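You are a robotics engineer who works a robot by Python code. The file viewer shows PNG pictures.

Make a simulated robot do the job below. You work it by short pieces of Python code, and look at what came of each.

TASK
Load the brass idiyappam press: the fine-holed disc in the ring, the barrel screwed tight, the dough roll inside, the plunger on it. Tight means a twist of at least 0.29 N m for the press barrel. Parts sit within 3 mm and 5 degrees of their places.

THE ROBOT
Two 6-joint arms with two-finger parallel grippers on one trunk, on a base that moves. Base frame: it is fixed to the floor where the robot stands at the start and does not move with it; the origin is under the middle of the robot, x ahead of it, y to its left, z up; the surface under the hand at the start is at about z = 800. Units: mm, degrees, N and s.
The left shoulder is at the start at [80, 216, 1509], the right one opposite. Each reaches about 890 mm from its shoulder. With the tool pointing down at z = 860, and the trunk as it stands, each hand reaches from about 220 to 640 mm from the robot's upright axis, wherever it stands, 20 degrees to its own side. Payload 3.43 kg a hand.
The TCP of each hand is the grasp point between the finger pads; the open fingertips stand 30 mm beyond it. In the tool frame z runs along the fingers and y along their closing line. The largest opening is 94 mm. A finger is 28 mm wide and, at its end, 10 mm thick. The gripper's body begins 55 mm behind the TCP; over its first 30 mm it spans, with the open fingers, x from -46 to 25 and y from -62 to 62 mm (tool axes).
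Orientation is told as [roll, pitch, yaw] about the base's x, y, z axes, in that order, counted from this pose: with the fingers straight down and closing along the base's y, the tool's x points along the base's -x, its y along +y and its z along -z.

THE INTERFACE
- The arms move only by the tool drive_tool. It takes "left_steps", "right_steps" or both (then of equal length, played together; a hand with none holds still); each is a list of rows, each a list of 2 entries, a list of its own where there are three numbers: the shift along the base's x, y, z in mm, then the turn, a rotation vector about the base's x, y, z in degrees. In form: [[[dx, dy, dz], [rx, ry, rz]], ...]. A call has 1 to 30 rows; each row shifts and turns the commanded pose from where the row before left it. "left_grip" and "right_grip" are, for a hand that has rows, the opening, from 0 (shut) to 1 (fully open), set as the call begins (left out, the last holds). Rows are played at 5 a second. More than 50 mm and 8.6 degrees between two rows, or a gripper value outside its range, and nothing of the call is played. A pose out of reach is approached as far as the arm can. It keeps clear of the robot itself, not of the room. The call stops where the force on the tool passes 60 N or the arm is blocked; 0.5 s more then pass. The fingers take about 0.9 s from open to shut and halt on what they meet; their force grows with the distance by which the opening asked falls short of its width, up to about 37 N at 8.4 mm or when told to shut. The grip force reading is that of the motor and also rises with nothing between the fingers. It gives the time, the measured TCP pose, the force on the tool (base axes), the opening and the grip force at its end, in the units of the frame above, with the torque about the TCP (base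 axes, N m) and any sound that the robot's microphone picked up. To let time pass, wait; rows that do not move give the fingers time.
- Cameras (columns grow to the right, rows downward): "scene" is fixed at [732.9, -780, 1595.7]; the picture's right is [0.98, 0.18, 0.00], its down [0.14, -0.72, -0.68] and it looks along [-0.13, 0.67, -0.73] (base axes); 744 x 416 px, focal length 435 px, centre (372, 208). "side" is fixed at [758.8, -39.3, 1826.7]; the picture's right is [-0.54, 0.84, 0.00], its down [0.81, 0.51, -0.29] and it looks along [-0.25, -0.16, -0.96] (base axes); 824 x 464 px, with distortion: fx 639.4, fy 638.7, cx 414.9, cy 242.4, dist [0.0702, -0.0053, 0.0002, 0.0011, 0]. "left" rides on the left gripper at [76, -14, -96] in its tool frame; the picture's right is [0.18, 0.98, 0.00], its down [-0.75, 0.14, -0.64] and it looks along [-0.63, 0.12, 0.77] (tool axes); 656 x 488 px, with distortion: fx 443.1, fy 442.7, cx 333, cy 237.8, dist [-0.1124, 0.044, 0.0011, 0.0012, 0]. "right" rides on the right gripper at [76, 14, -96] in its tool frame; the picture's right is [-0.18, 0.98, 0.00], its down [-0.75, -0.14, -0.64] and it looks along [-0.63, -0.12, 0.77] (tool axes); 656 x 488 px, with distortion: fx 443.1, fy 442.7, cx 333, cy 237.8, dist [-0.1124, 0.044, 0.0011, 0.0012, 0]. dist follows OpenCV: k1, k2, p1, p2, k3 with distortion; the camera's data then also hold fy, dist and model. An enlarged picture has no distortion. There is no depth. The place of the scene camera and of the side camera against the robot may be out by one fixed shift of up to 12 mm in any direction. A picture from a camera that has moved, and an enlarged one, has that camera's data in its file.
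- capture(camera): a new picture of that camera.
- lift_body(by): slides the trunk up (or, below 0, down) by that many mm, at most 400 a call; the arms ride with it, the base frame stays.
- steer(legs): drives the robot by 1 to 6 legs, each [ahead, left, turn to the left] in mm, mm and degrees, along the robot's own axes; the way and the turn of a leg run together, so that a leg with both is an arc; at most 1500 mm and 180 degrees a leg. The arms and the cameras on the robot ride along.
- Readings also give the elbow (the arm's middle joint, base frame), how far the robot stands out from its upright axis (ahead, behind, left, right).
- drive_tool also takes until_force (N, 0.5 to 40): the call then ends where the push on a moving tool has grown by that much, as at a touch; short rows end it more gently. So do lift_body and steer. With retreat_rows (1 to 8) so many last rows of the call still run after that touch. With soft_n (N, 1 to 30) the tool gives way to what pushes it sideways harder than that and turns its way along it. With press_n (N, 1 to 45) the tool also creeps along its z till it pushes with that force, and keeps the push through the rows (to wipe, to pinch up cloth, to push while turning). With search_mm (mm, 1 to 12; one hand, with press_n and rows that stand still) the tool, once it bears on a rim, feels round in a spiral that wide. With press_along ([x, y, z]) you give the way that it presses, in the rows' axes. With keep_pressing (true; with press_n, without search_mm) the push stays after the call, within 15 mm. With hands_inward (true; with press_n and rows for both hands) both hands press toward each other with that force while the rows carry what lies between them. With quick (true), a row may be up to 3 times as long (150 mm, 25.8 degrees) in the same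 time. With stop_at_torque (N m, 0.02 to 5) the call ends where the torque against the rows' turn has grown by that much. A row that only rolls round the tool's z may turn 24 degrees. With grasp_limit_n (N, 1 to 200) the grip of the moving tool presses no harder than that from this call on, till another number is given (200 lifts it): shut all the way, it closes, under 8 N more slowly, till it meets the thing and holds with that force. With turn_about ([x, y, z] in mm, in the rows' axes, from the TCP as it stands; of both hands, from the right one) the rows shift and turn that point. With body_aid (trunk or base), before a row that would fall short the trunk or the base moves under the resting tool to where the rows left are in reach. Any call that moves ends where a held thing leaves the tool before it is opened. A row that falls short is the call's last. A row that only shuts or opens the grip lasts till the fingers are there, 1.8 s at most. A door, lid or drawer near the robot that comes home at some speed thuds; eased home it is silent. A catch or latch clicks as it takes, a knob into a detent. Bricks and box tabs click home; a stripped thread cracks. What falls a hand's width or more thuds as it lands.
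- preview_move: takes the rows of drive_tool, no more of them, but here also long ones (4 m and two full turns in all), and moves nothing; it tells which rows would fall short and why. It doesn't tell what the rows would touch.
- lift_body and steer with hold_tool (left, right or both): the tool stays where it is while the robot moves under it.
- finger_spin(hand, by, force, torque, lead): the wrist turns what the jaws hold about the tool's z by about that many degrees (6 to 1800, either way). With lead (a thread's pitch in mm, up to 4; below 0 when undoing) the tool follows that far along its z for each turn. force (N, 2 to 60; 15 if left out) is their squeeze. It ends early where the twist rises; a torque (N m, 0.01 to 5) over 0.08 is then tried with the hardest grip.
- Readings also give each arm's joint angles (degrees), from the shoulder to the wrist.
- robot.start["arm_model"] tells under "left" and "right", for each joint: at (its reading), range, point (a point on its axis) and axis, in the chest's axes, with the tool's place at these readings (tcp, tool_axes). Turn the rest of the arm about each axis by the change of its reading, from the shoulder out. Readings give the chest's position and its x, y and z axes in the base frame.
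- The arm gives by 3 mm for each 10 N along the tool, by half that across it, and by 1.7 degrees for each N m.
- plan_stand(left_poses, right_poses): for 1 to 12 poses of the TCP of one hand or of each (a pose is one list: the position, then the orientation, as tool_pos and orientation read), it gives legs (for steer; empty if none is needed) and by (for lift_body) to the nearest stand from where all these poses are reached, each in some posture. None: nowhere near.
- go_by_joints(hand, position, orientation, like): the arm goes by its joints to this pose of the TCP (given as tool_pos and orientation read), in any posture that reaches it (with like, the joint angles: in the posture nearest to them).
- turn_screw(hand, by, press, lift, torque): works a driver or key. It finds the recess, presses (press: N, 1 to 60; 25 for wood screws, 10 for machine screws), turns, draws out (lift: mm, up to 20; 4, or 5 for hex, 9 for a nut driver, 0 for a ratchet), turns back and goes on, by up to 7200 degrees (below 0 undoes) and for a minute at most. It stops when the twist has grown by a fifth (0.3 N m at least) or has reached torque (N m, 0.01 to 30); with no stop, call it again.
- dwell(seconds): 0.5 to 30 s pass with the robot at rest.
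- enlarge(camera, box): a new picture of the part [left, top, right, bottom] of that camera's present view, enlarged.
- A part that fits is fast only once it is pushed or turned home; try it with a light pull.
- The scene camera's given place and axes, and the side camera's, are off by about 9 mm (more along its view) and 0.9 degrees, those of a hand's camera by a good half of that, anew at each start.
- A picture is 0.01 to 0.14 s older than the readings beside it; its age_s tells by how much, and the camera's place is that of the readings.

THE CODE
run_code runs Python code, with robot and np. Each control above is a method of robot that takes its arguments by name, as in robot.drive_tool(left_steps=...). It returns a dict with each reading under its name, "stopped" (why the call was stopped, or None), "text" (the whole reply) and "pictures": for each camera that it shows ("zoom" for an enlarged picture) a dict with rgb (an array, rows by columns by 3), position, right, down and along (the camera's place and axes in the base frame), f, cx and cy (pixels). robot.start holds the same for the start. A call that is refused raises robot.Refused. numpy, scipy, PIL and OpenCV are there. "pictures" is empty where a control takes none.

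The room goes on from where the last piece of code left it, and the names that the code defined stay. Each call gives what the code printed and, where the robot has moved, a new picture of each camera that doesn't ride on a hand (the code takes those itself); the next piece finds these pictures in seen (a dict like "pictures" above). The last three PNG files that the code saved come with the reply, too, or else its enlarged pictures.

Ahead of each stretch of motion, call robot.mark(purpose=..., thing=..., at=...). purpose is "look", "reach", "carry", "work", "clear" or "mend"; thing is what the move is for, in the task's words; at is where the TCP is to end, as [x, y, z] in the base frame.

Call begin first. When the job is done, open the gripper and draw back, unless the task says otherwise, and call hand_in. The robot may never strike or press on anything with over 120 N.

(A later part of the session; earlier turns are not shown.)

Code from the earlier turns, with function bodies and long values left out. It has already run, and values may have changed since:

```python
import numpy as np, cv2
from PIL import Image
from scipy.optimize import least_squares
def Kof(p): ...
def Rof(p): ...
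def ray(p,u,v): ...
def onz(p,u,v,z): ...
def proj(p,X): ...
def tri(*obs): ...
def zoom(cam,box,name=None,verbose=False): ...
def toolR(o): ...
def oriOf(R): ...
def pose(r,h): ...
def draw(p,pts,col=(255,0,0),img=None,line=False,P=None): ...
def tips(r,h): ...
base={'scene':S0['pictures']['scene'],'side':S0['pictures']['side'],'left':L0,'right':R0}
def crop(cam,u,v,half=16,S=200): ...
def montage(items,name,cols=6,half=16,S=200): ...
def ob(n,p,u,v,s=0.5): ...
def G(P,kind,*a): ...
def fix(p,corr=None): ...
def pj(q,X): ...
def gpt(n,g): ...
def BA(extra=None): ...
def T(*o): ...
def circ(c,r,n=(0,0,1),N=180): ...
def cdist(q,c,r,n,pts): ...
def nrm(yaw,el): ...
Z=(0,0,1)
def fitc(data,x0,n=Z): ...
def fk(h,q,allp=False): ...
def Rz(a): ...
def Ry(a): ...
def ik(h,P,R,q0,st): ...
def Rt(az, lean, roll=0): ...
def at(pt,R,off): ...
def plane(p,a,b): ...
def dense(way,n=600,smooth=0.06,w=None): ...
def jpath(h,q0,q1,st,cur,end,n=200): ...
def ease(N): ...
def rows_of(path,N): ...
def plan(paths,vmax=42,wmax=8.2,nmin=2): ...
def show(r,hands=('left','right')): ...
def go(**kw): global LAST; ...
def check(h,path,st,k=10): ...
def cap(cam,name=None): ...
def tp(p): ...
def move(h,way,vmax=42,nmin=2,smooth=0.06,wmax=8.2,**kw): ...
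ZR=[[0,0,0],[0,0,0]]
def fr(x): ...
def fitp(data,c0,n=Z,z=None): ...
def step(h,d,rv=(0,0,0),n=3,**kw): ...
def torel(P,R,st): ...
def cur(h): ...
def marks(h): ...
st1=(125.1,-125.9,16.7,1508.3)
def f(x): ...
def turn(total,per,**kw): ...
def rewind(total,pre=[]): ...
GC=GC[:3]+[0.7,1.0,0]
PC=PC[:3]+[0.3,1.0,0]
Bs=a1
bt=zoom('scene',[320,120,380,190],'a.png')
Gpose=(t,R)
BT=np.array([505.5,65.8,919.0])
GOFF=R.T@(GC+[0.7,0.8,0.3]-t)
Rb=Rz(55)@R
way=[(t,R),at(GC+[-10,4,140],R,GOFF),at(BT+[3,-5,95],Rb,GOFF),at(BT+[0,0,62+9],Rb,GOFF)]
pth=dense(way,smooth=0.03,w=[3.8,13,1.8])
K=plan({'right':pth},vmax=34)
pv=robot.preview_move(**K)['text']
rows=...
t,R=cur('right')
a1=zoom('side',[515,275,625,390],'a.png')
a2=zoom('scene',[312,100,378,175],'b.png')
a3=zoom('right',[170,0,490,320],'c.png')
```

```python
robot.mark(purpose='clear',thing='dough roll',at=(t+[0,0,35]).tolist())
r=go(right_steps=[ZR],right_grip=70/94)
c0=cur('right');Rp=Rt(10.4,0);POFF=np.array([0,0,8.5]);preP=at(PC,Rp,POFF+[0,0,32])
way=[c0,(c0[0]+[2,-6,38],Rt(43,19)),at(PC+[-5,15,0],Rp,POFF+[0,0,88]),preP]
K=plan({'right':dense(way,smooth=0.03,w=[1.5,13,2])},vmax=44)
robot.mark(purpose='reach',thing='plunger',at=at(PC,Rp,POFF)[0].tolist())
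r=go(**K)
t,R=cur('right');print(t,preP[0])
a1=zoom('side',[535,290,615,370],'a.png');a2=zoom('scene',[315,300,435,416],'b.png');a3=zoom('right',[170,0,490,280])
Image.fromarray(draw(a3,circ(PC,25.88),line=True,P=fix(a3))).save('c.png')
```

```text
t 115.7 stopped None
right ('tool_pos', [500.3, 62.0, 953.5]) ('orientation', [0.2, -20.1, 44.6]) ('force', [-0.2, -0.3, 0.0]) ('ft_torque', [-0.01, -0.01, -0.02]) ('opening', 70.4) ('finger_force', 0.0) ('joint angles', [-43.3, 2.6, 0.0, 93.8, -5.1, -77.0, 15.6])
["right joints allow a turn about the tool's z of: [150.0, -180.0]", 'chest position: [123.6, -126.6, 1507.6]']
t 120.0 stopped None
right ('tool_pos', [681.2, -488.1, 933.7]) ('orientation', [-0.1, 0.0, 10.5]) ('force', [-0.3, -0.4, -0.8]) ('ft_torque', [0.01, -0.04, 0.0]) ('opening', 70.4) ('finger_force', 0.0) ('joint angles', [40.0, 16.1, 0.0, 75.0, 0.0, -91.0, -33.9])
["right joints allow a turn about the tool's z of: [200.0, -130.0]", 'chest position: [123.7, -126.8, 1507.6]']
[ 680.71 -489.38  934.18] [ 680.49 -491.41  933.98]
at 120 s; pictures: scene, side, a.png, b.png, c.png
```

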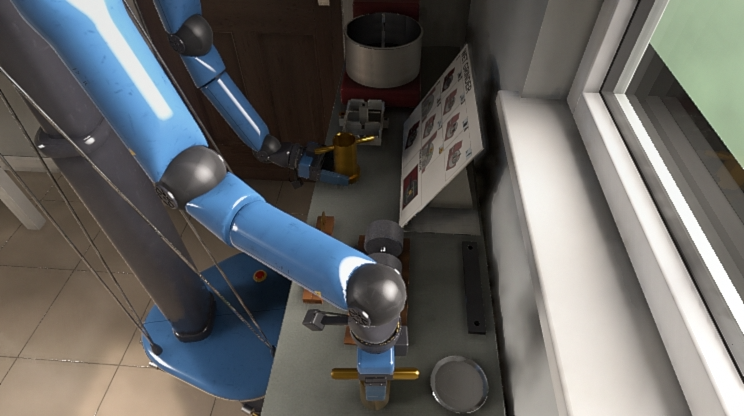

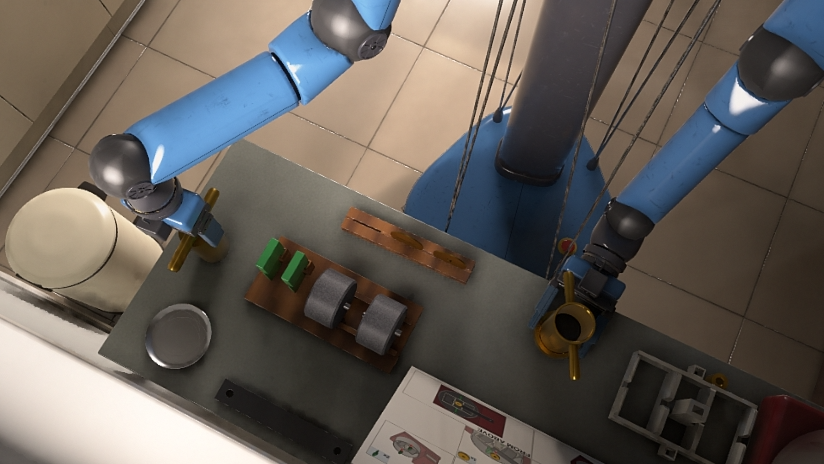

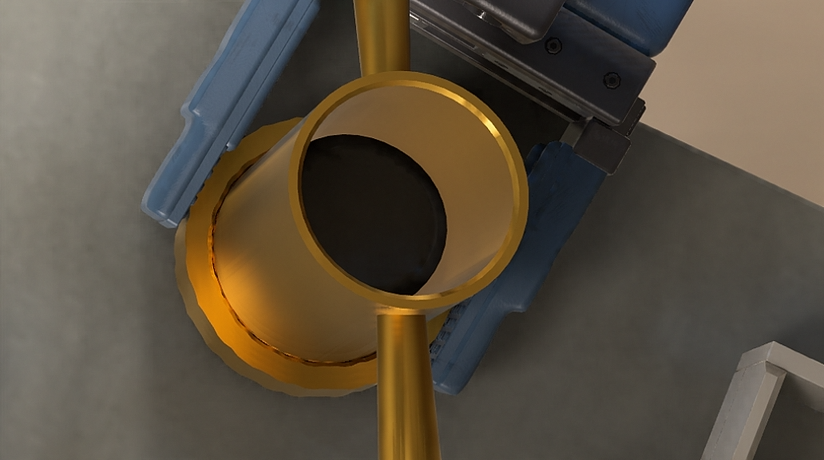

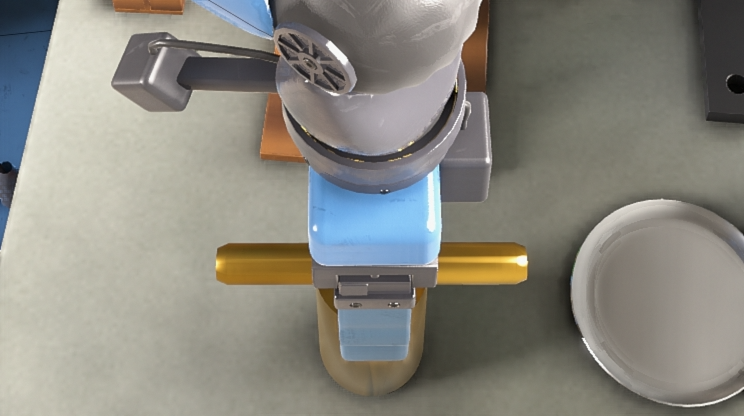

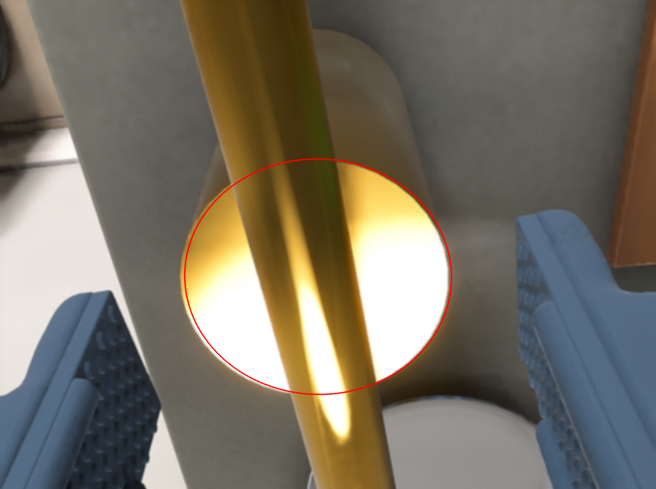

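```python
pts=[(340,134),(400,152),(435,187),(447,230),(435,272),(312,139)]
s=least_squares(lambda x:cdist(fix(a1),[505.9,64.5,x[0]],x[1],Z,pts),[860,24]);print('dough shoulder z,r',s.x,np.std(s.fun))
po=[(181,277),(193,225),(228,186),(345,161),(400,180),(438,222),(449,275),(430,338),(380,381),(285,391),(225,365),(192,323)]
tc,Rc=tp(a3);c,e=fitp([(a3,25.88,po)],PC);print(c,e,c-tc)
c,e=fitp([(a3,25.88,po)],PC,z=tc[2]-(t[2]-PC[2]));print(c,e,c-tc)
tgt=t+(c-tc)+[0,0,8.5]
r=move('right',[((t+tgt)/2*[0,0,1]+tgt*[1,1,0],Rp),(tgt,Rp)],nmin=5)
t,R=cur('right');print(t,tgt)
a3=zoom('right',[170,60,490,320],'c.png')
```

```text
dough shoulder z,r [855.85  25.51] 0.8681664841752259
[ 679.57 -491.73  894.96] 0.26 [ -0.65  -1.07 -39.71]
[ 680.03 -491.76  893.96] 0.27 [ -0.19  -1.11 -40.7 ]
t 121.3 stopped None
right ('tool_pos', [680.5, -489.9, 902.1]) ('orientation', [-0.1, 0.0, 10.5]) ('force', [-1.1, 0.5, 0.5]) ('ft_torque', [0.02, 0.02, 0.01]) ('opening', 70.4) ('finger_force', 0.2) ('joint angles', [40.1, 16.9, 0.0, 68.1, 0.0, -84.9, -34.0])
["right joints allow a turn about the tool's z of: [200.0, -130.0]", 'chest position: [123.6, -126.7, 1507.6]']
[ 679.89 -490.87  902.06] [ 680.52 -490.48  901.98]
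at 121 s; pictures: scene, side, c.png
```

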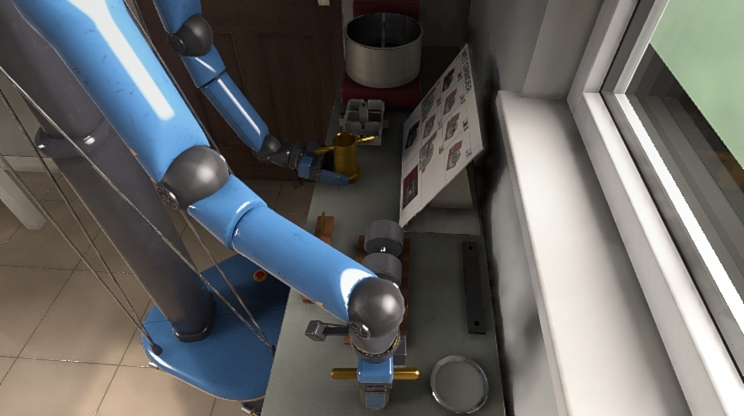

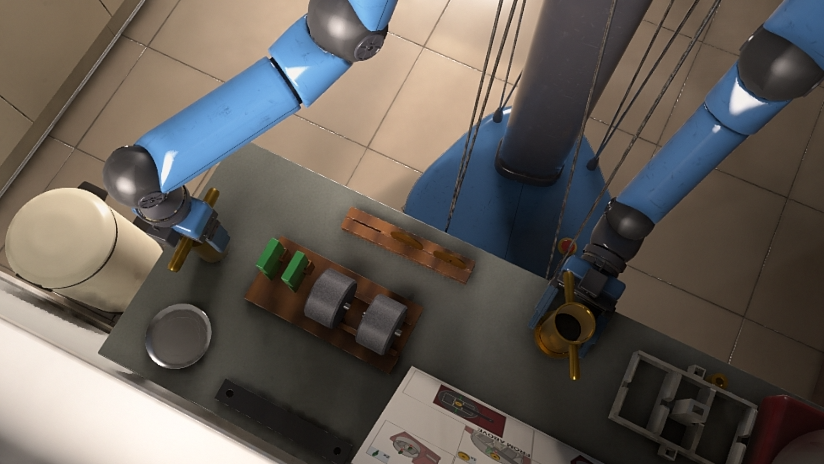

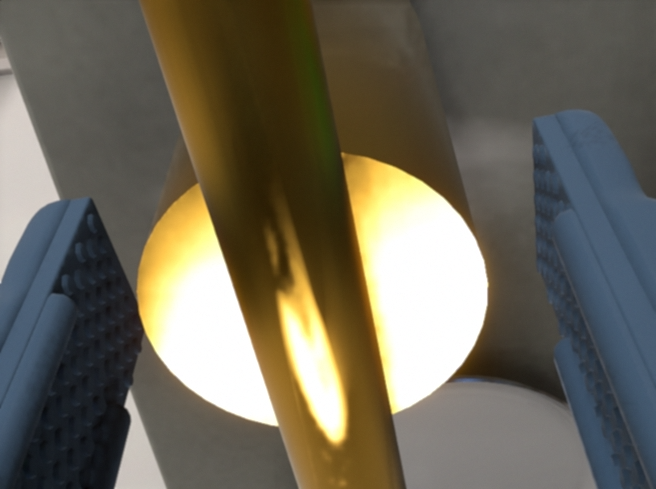

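```python
hA=onz(fix(bt),166,188,906);hB=T((Bs,431,413),(bt,512,103))[0];haz=np.degrees(np.arctan2(hB[1]-64.5,hB[0]-505.9));print(hA,hB,haz)
r=go(right_steps=[ZR],right_grip=0,grasp_limit_n=30)
c0=cur('right');Pz=zoom('right',[170,0,490,320]);print(c0[0],oriOf(c0[1]))
Rq=Rz(haz-10.4)@c0[1]
way=[c0,(c0[0]+[0,0,126],c0[1]),([600,-200,1028],Rz((haz-10.4)/2)@c0[1]),([507,60,1040],Rq),(np.array([505.6,66.2,919+102+8]),Rq)]
pth=dense(way,smooth=0.025,w=[4,7,7,1.5]);check('right',pth,st1,12)
K=plan({'right':pth},vmax=33);pv=robot.preview_move(**K)['text'];print(len(K['right_steps']),pv)
if pv.startswith('every') and 49<r['right_opening']<54:
    robot.mark(purpose='carry',thing='plunger',at=[505.6,66.2,970])
    r=go(**K)
t,R=cur('right');print(t,oriOf(R))
a1=zoom('side',[525,280,625,380],'a.png');a2=zoom('scene',[312,85,378,165],'b.png');a3=zoom('right',[170,0,490,320])
Image.fromarray(np.hstack([Pz['rgb'],a3['rgb']])).save('c.png')
```

```text
[440.88  23.28 906.  ] [572.17 103.64 905.85] 30.568018486315584
t 122.7 stopped None
right ('tool_pos', [680.4, -490.3, 901.6]) ('orientation', [0.0, 0.0, 10.5]) ('force', [0.8, 0.5, 0.1]) ('ft_torque', [0.01, 0.02, 0.0]) ('opening', 51.3) ('finger_force', 28.8) ('joint angles', [40.2, 17.0, 0.0, 67.9, 0.0, -84.8, -34.0])
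["right joints allow a turn about the tool's z of: [200.0, -130.0]", 'chest position: [123.6, -126.7, 1507.6]']
[ 680.4  -491.28  901.83] [ 0.02 -0.02 10.53]
[ 40.  17.   0.  68.   0. -85. -34.] 0.0 tcp [ 680. -491.  902.] wrist [ 680. -491. 1107.] cam [ 606. -505.  998.]
[ 40.  16.   0.  79.   0. -95. -34.] 0.0 tcp [ 680. -491.  957.] wrist [ 680. -491. 1162.] cam [ 606. -505. 1053.]
[  40.   16.    0.   88.    0. -105.  -34.] 0.0 tcp [ 680. -490. 1011.] wrist [ 680. -490. 1216.] cam [ 605. -504. 1107.]
[  34.   12.    0.   98.    0. -110.  -30.] 0.0 tcp [ 665. -437. 1028.] wrist [ 665. -437. 1233.] cam [ 591. -453. 1124.]
[  25.    6.    0.  105.    0. -111.  -23.] 0.0 tcp [ 645. -364. 1028.] wrist [ 645. -364. 1233.] cam [ 572. -383. 1124.]
[  14.    3.    0.  109.    0. -112.  -14.] 0.0 tcp [ 625. -289. 1028.] wrist [ 625. -289. 1233.] cam [ 552. -312. 1124.]
[   1.    1.    0.  111.    0. -112.   -5.] 0.0 tcp [ 604. -216. 1028.] wrist [ 604. -217. 1233.] cam [ 533. -242. 1124.]
[ -10.    2.    0.  111.    0. -113.    4.] 0.0 tcp [ 581. -148. 1030.] wrist [ 581. -148. 1235.] cam [ 511. -177. 1126.]
[ -21.    4.    0.  108.    0. -113.   12.] 0.0 tcp [ 558.  -83. 1033.] wrist [ 558.  -83. 1238.] cam [ 489. -115. 1129.]
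[ -31.    9.    0.  104.    0. -112.   20.] 0.0 tcp [ 534.  -16. 1036.] wrist [ 534.  -16. 1241.] cam [ 467.  -52. 1132.]
[ -38.   14.    0.   97.    0. -111.   25.] 0.0 tcp [ 512.   46. 1039.] wrist [ 512.   46. 1244.] cam [ 446.    8. 1135.]
[ -40.   16.    0.   93.    0. -108.   26.] 0.0 tcp [ 506.   66. 1029.] wrist [ 506.   66. 1234.] cam [ 440.   27. 1125.]
29 every row is in reach
t 128.9 stopped None
right ('tool_pos', [505.7, 65.9, 1029.5]) ('orientation', [-0.2, 0.0, 30.6]) ('force', [-0.4, -0.1, -2.7]) ('ft_torque', [-0.02, -0.01, 0.04]) ('opening', 51.2) ('finger_force', 29.0) ('joint angles', [-40.7, 15.9, 0.0, 92.4, -0.2, -108.3, 26.8])
["right joints allow a turn about the tool's z of: [140.0, -190.0]", 'chest position: [123.8, -126.5, 1507.6]']
[ 505.66   66.05 1029.76] [-0.17  0.   30.58]
at 129 s; pictures: scene, side, a.png, b.png, c.png
```

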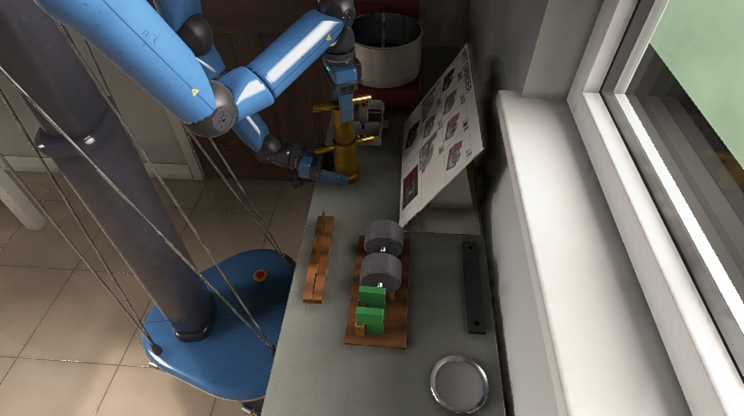

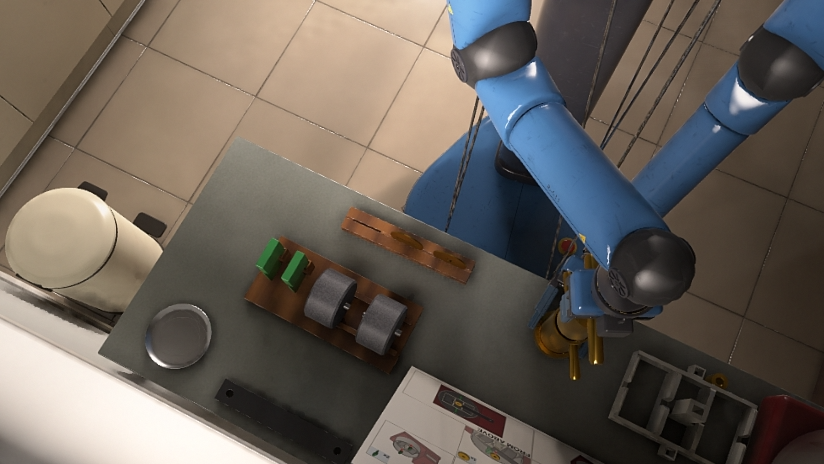

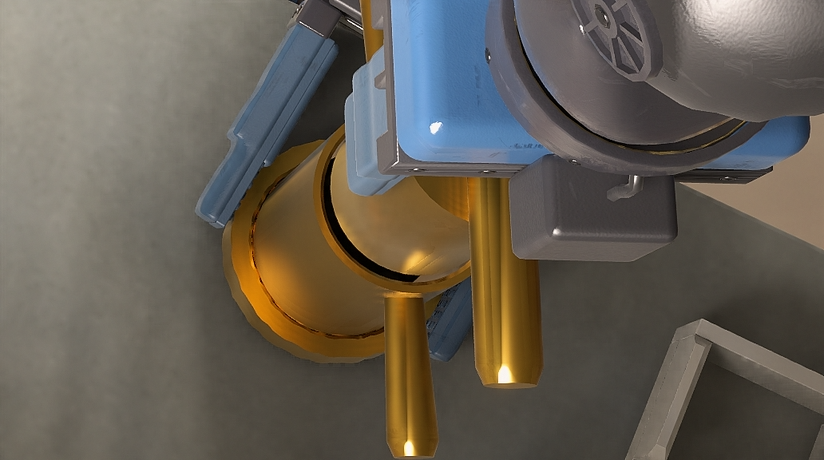

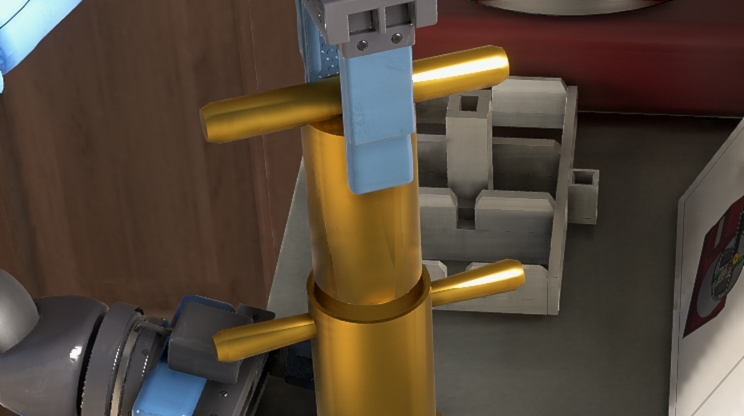

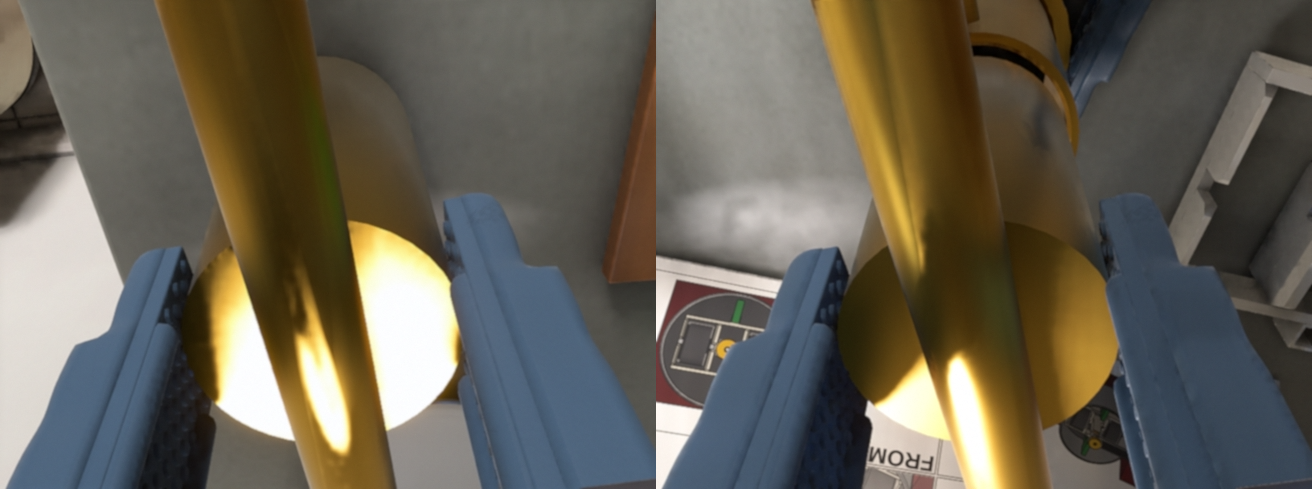

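```python
pb=[(a2,25.7,[(315,282),(330,297),(365,305),(400,298),(420,280)]),(a1,25.7,[(332,165),(330,195),(340,230),(365,258),(400,274),(418,276)])]
bb=[(a2,29.95,[(307,285),(325,313),(368,324),(410,310),(431,280)]),(a1,29.95,[(314,195),(325,240),(360,277),(410,294),(455,282)])]
print('plunger foot',fitp(pb,[506,64,928]),'barrel',fitp(bb,[506,64,920]))
print('hand',fitp([(a3,25.7,[(322,55),(350,61),(380,78),(402,106)])],[506,66,927],z=927.7),fitp([(a3,29.95,[(318,32),(360,40),(395,66),(417,103),(424,140)])],[506,66,919],z=918.5))
b=zoom('scene',[328,128,362,156],'a.png');b2=zoom('side',[548,300,596,350],'b.png')
```

```text
plunger foot (array([506.16,  63.74, 928.12]), 0.16) barrel (array([505.9 ,  64.14, 920.88]), 0.43)
hand (array([506.17,  66.01, 927.7 ]), 0.16) (array([506.74,  66.79, 918.5 ]), 0.43)
at 129 s; pictures: a.png, b.png
```

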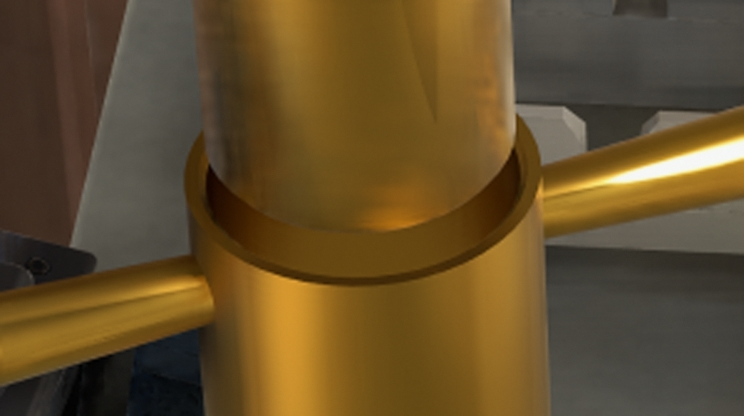

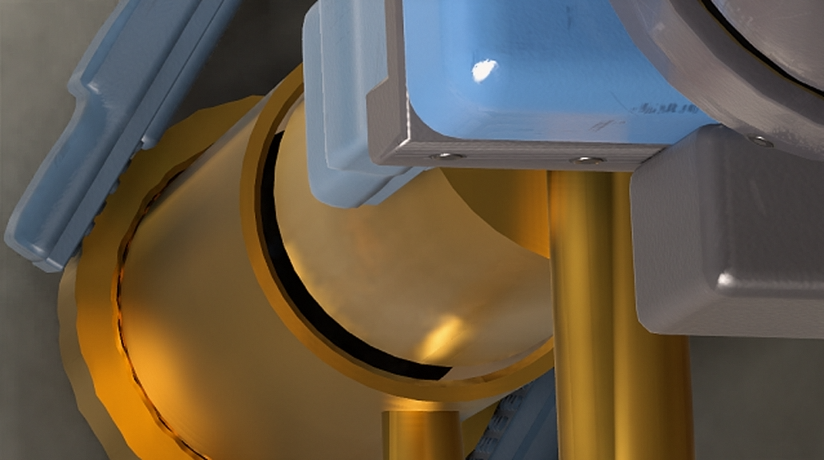

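```python
rows=[[[0,0.25,-2],[0,0,0]],[[0,0.25,-3],[0,0,0]],[[0,0,-3],[0,0,0]],[[0,0,-3],[0,0,0]]]+[[[0,0,-5],[0,0,0]]]*8+[[[0,0,-3],[0,0,0]]]+[[[0,0,-1.5],[0,0,0]]]*8
r=go(right_steps=rows,until_force=6)
t,R=cur('right');print(t,oriOf(R),'foot z',t[2]-101.8,r['left_force'])
a1=zoom('side',[525,280,625,380],'a.png');a2=zoom('scene',[312,100,378,190],'b.png')
```

```text
t 133.6 stopped stopped in row 21 (right hand): the force on the tool changed by as much as was asked; the commanded pose now lies on the row's line, as far along as the tool got
right ('tool_pos', [505.5, 67.1, 967.2]) ('orientation', [-0.1, 0.0, 30.6]) ('force', [-0.5, 0.3, -1.5]) ('ft_torque', [0.07, 0.01, 0.0]) ('opening', 51.2) ('finger_force', 28.9) ('joint angles', [-40.6, 14.7, 0.0, 82.9, -0.1, -97.6, 26.8])
["right joints allow a turn about the tool's z of: [140.0, -190.0]", 'chest position: [123.7, -126.5, 1507.6]', "stopped in row 21 (right hand): the force on the tool changed by as much as was asked; the commanded pose now lies on the row's line, as far along as the tool got"]
[505.78  66.86 966.71] [-0.06 -0.01 30.56] foot z 864.9115455017591 [1.8, 0.6, 0.7]
at 134 s; pictures: scene, side, a.png, b.png
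```

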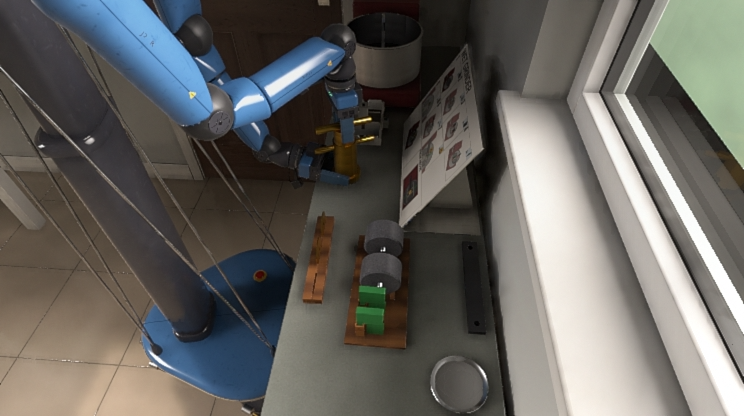

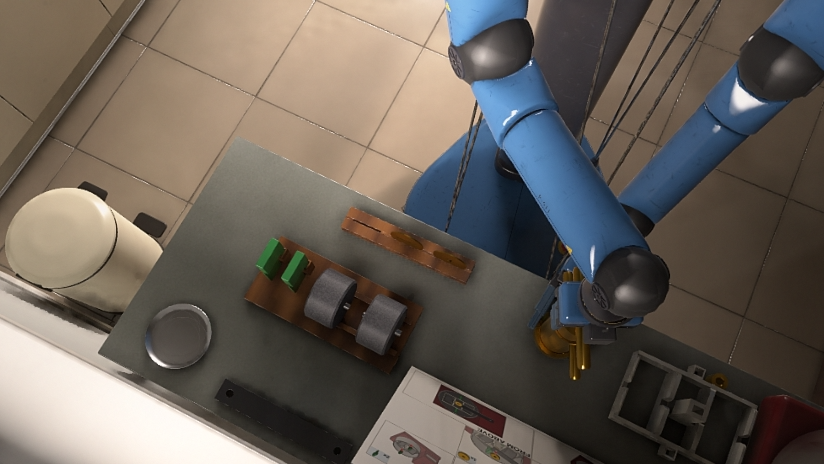

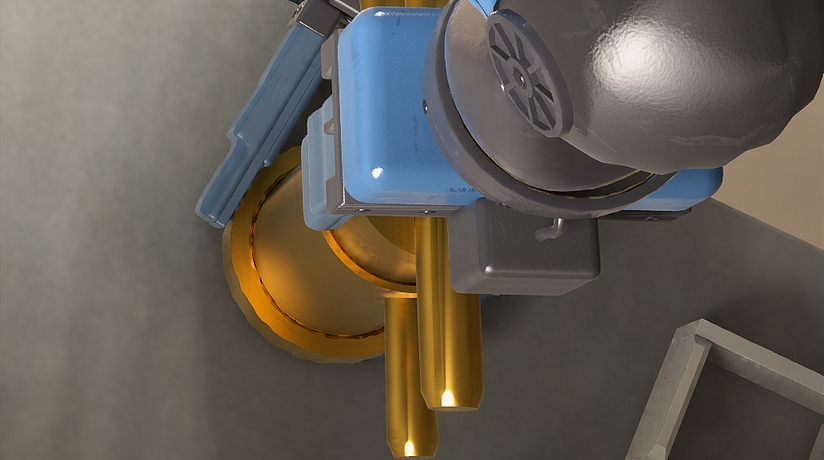

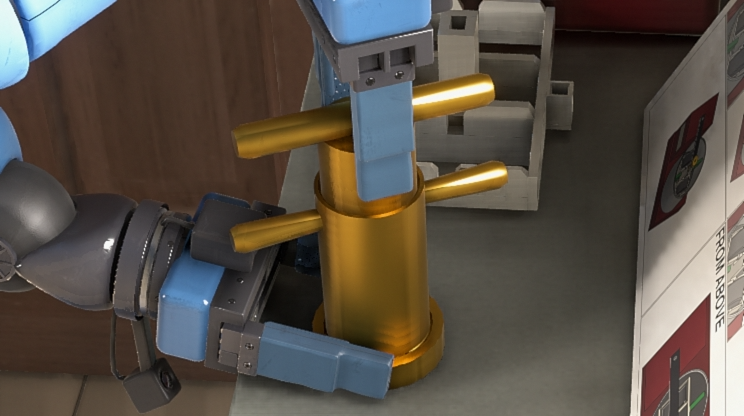

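```python
robot.mark(purpose='clear',thing='press',at=[520,-90,1030])
r=go(right_steps=[ZR],left_steps=[ZR],right_grip=1,left_grip=1)
cR=cur('right');cL=cur('left')
pr=dense([cR,(cR[0]+[0,0,66],cR[1]),([540,-90,1032],cR[1])],smooth=0.04,w=[2.5,4])
pl=dense([cL,(cL[0]+[-70,0,12],cL[1]),(cL[0]+[-115,5,40],cL[1])])
K=plan({'right':pr,'left':pl},nmin=11);pv=robot.preview_move(**K)['text'];print(pv)
if pv.startswith('every') and r['left_opening']>90 and r['right_opening']>80: r=go(**K)
a1=zoom('side',[520,275,630,390],'a.png');a2=zoom('scene',[312,100,378,190],'b.png')
sd=cap('side');sc=cap('scene')
dfs=[np.abs(cv2.GaussianBlur(a['rgb'],(0,0),0.7).astype(int)-cv2.GaussianBlur(base[k]['rgb'],(0,0),0.7)).clip(0,85)*3 for a,k in((sd,'side'),(sc,'scene'))]
Image.fromarray(np.vstack([dfs[0],np.pad(dfs[1],((0,0),(0,80),(0,0)))]).astype(np.uint8)).save('c.png')
```

```text
t 135.2 stopped None
left ('tool_pos', [492.4, 67.1, 823.0]) ('orientation', [-1.3, -79.9, 1.0]) ('force', [-0.9, 0.1, 0.3]) ('ft_torque', [0.01, -0.05, -0.01]) ('opening', 94.0) ('finger_force', 0.1) ('joint angles', [-30.1, -4.1, 0.0, 37.5, 17.6, 47.6, -9.5])
right ('tool_pos', [505.8, 66.8, 966.9]) ('orientation', [0.1, 0.1, 30.5]) ('force', [-0.2, -0.4, -0.2]) ('ft_torque', [0.03, 0.02, 0.02]) ('opening', 93.8) ('finger_force', 0.0) ('joint angles', [-40.6, 14.6, 0.0, 82.9, 0.0, -97.5, 26.7])
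["left joints allow a turn about the tool's z of: [160.0, -180.0]", "right joints allow a turn about the tool's z of: [140.0, -190.0]", 'chest position: [123.8, -126.5, 1507.6]']
every row is in reach
t 137.9 stopped None
left ('tool_pos', [377.4, 72.5, 863.0]) ('orientation', [-1.2, -79.9, 0.8]) ('force', [0.0, 0.1, -0.2]) ('ft_torque', [0.02, -0.07, -0.02]) ('opening', 94.0) ('finger_force', 0.1) ('joint angles', [-57.8, -26.2, 0.0, 65.7, 54.2, 52.4, -31.4])
right ('tool_pos', [538.5, -91.4, 1032.5]) ('orientation', [0.1, 0.1, 30.5]) ('force', [-0.3, -0.4, 0.5]) ('ft_torque', [0.02, -0.03, 0.0]) ('opening', 93.8) ('finger_force', 0.1) ('joint angles', [-21.7, 1.2, 0.0, 111.9, 0.0, -113.0, 7.9])
["left joints allow a turn about the tool's z of: [140.0, -200.0]", "right joints allow a turn about the tool's z of: [160.0, -180.0]", 'chest position: [123.8, -126.3, 1507.6]']
at 138 s; pictures: scene, side, a.png, b.png, c.png
```

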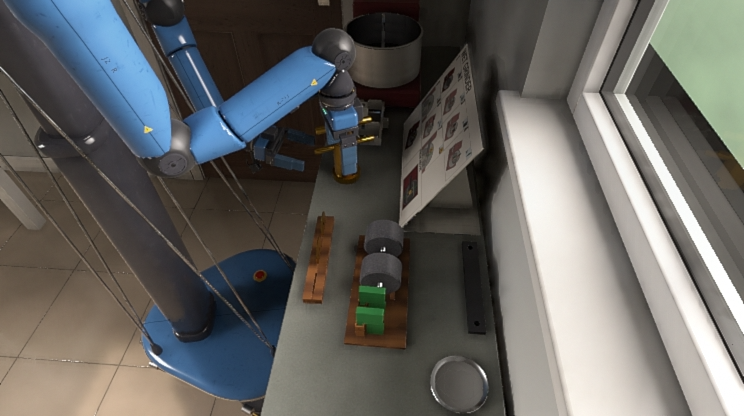

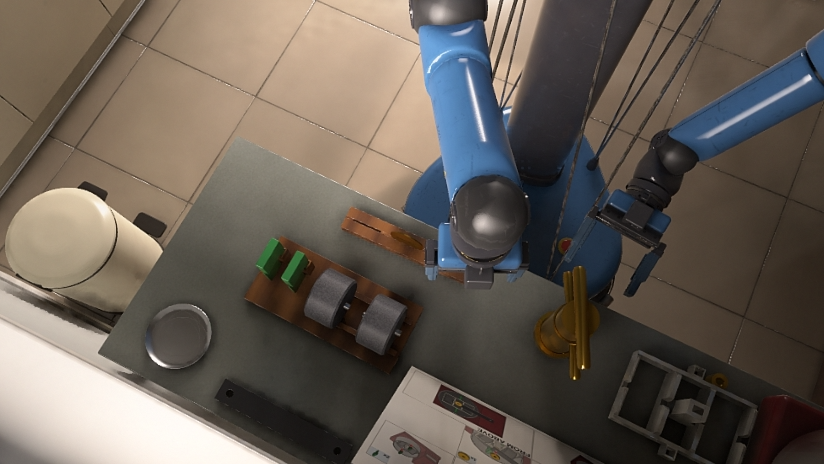

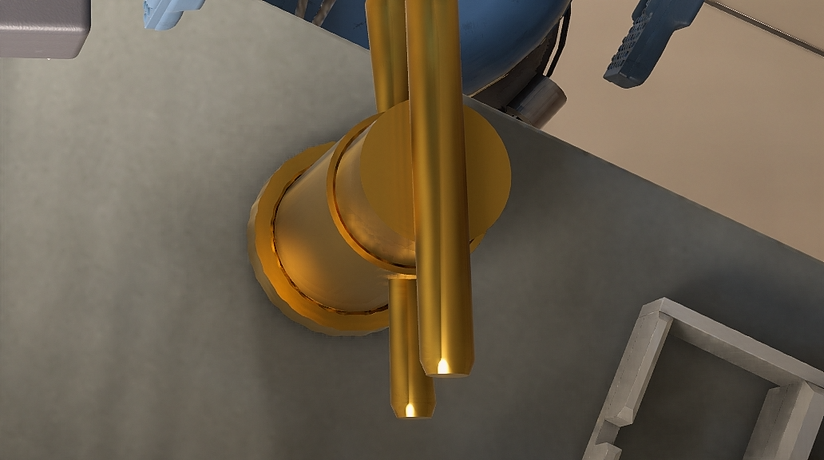

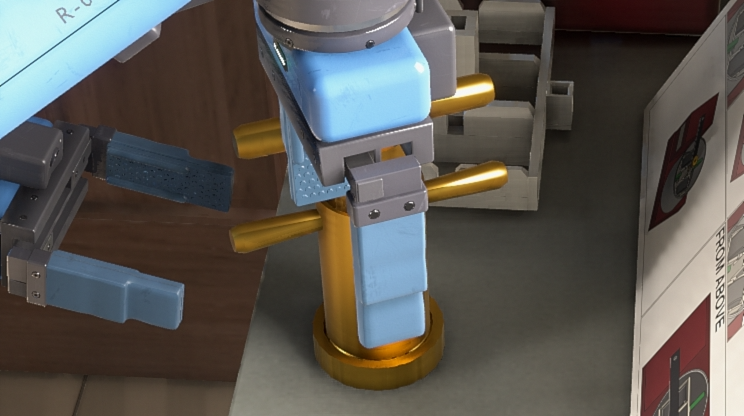

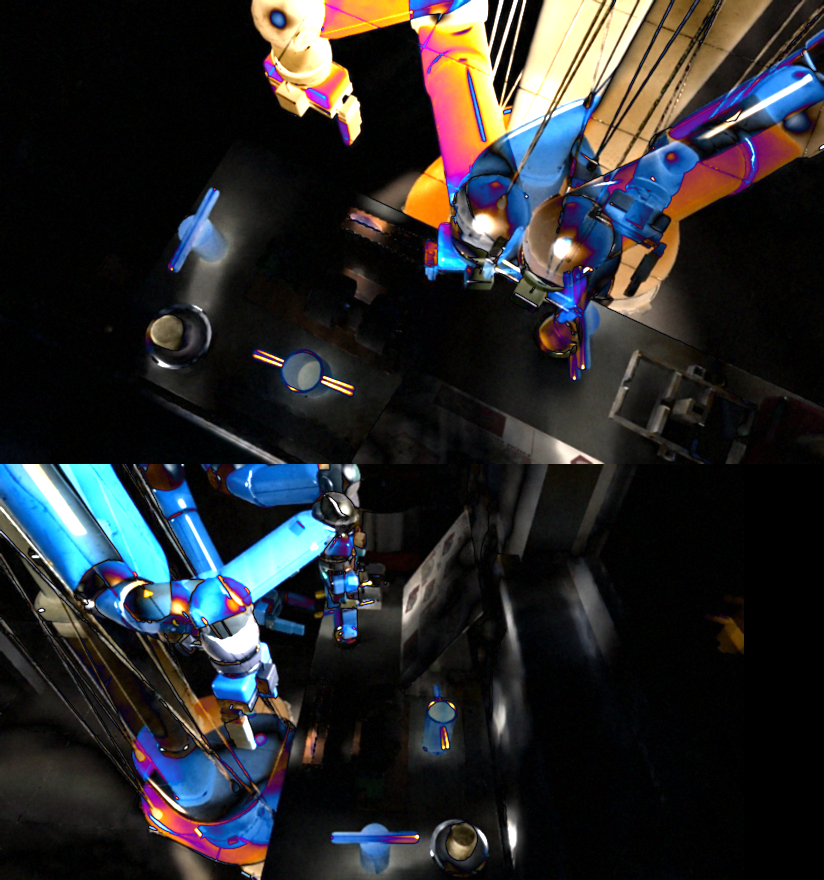

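Request:
hand_in()

```text
Handed in.
```

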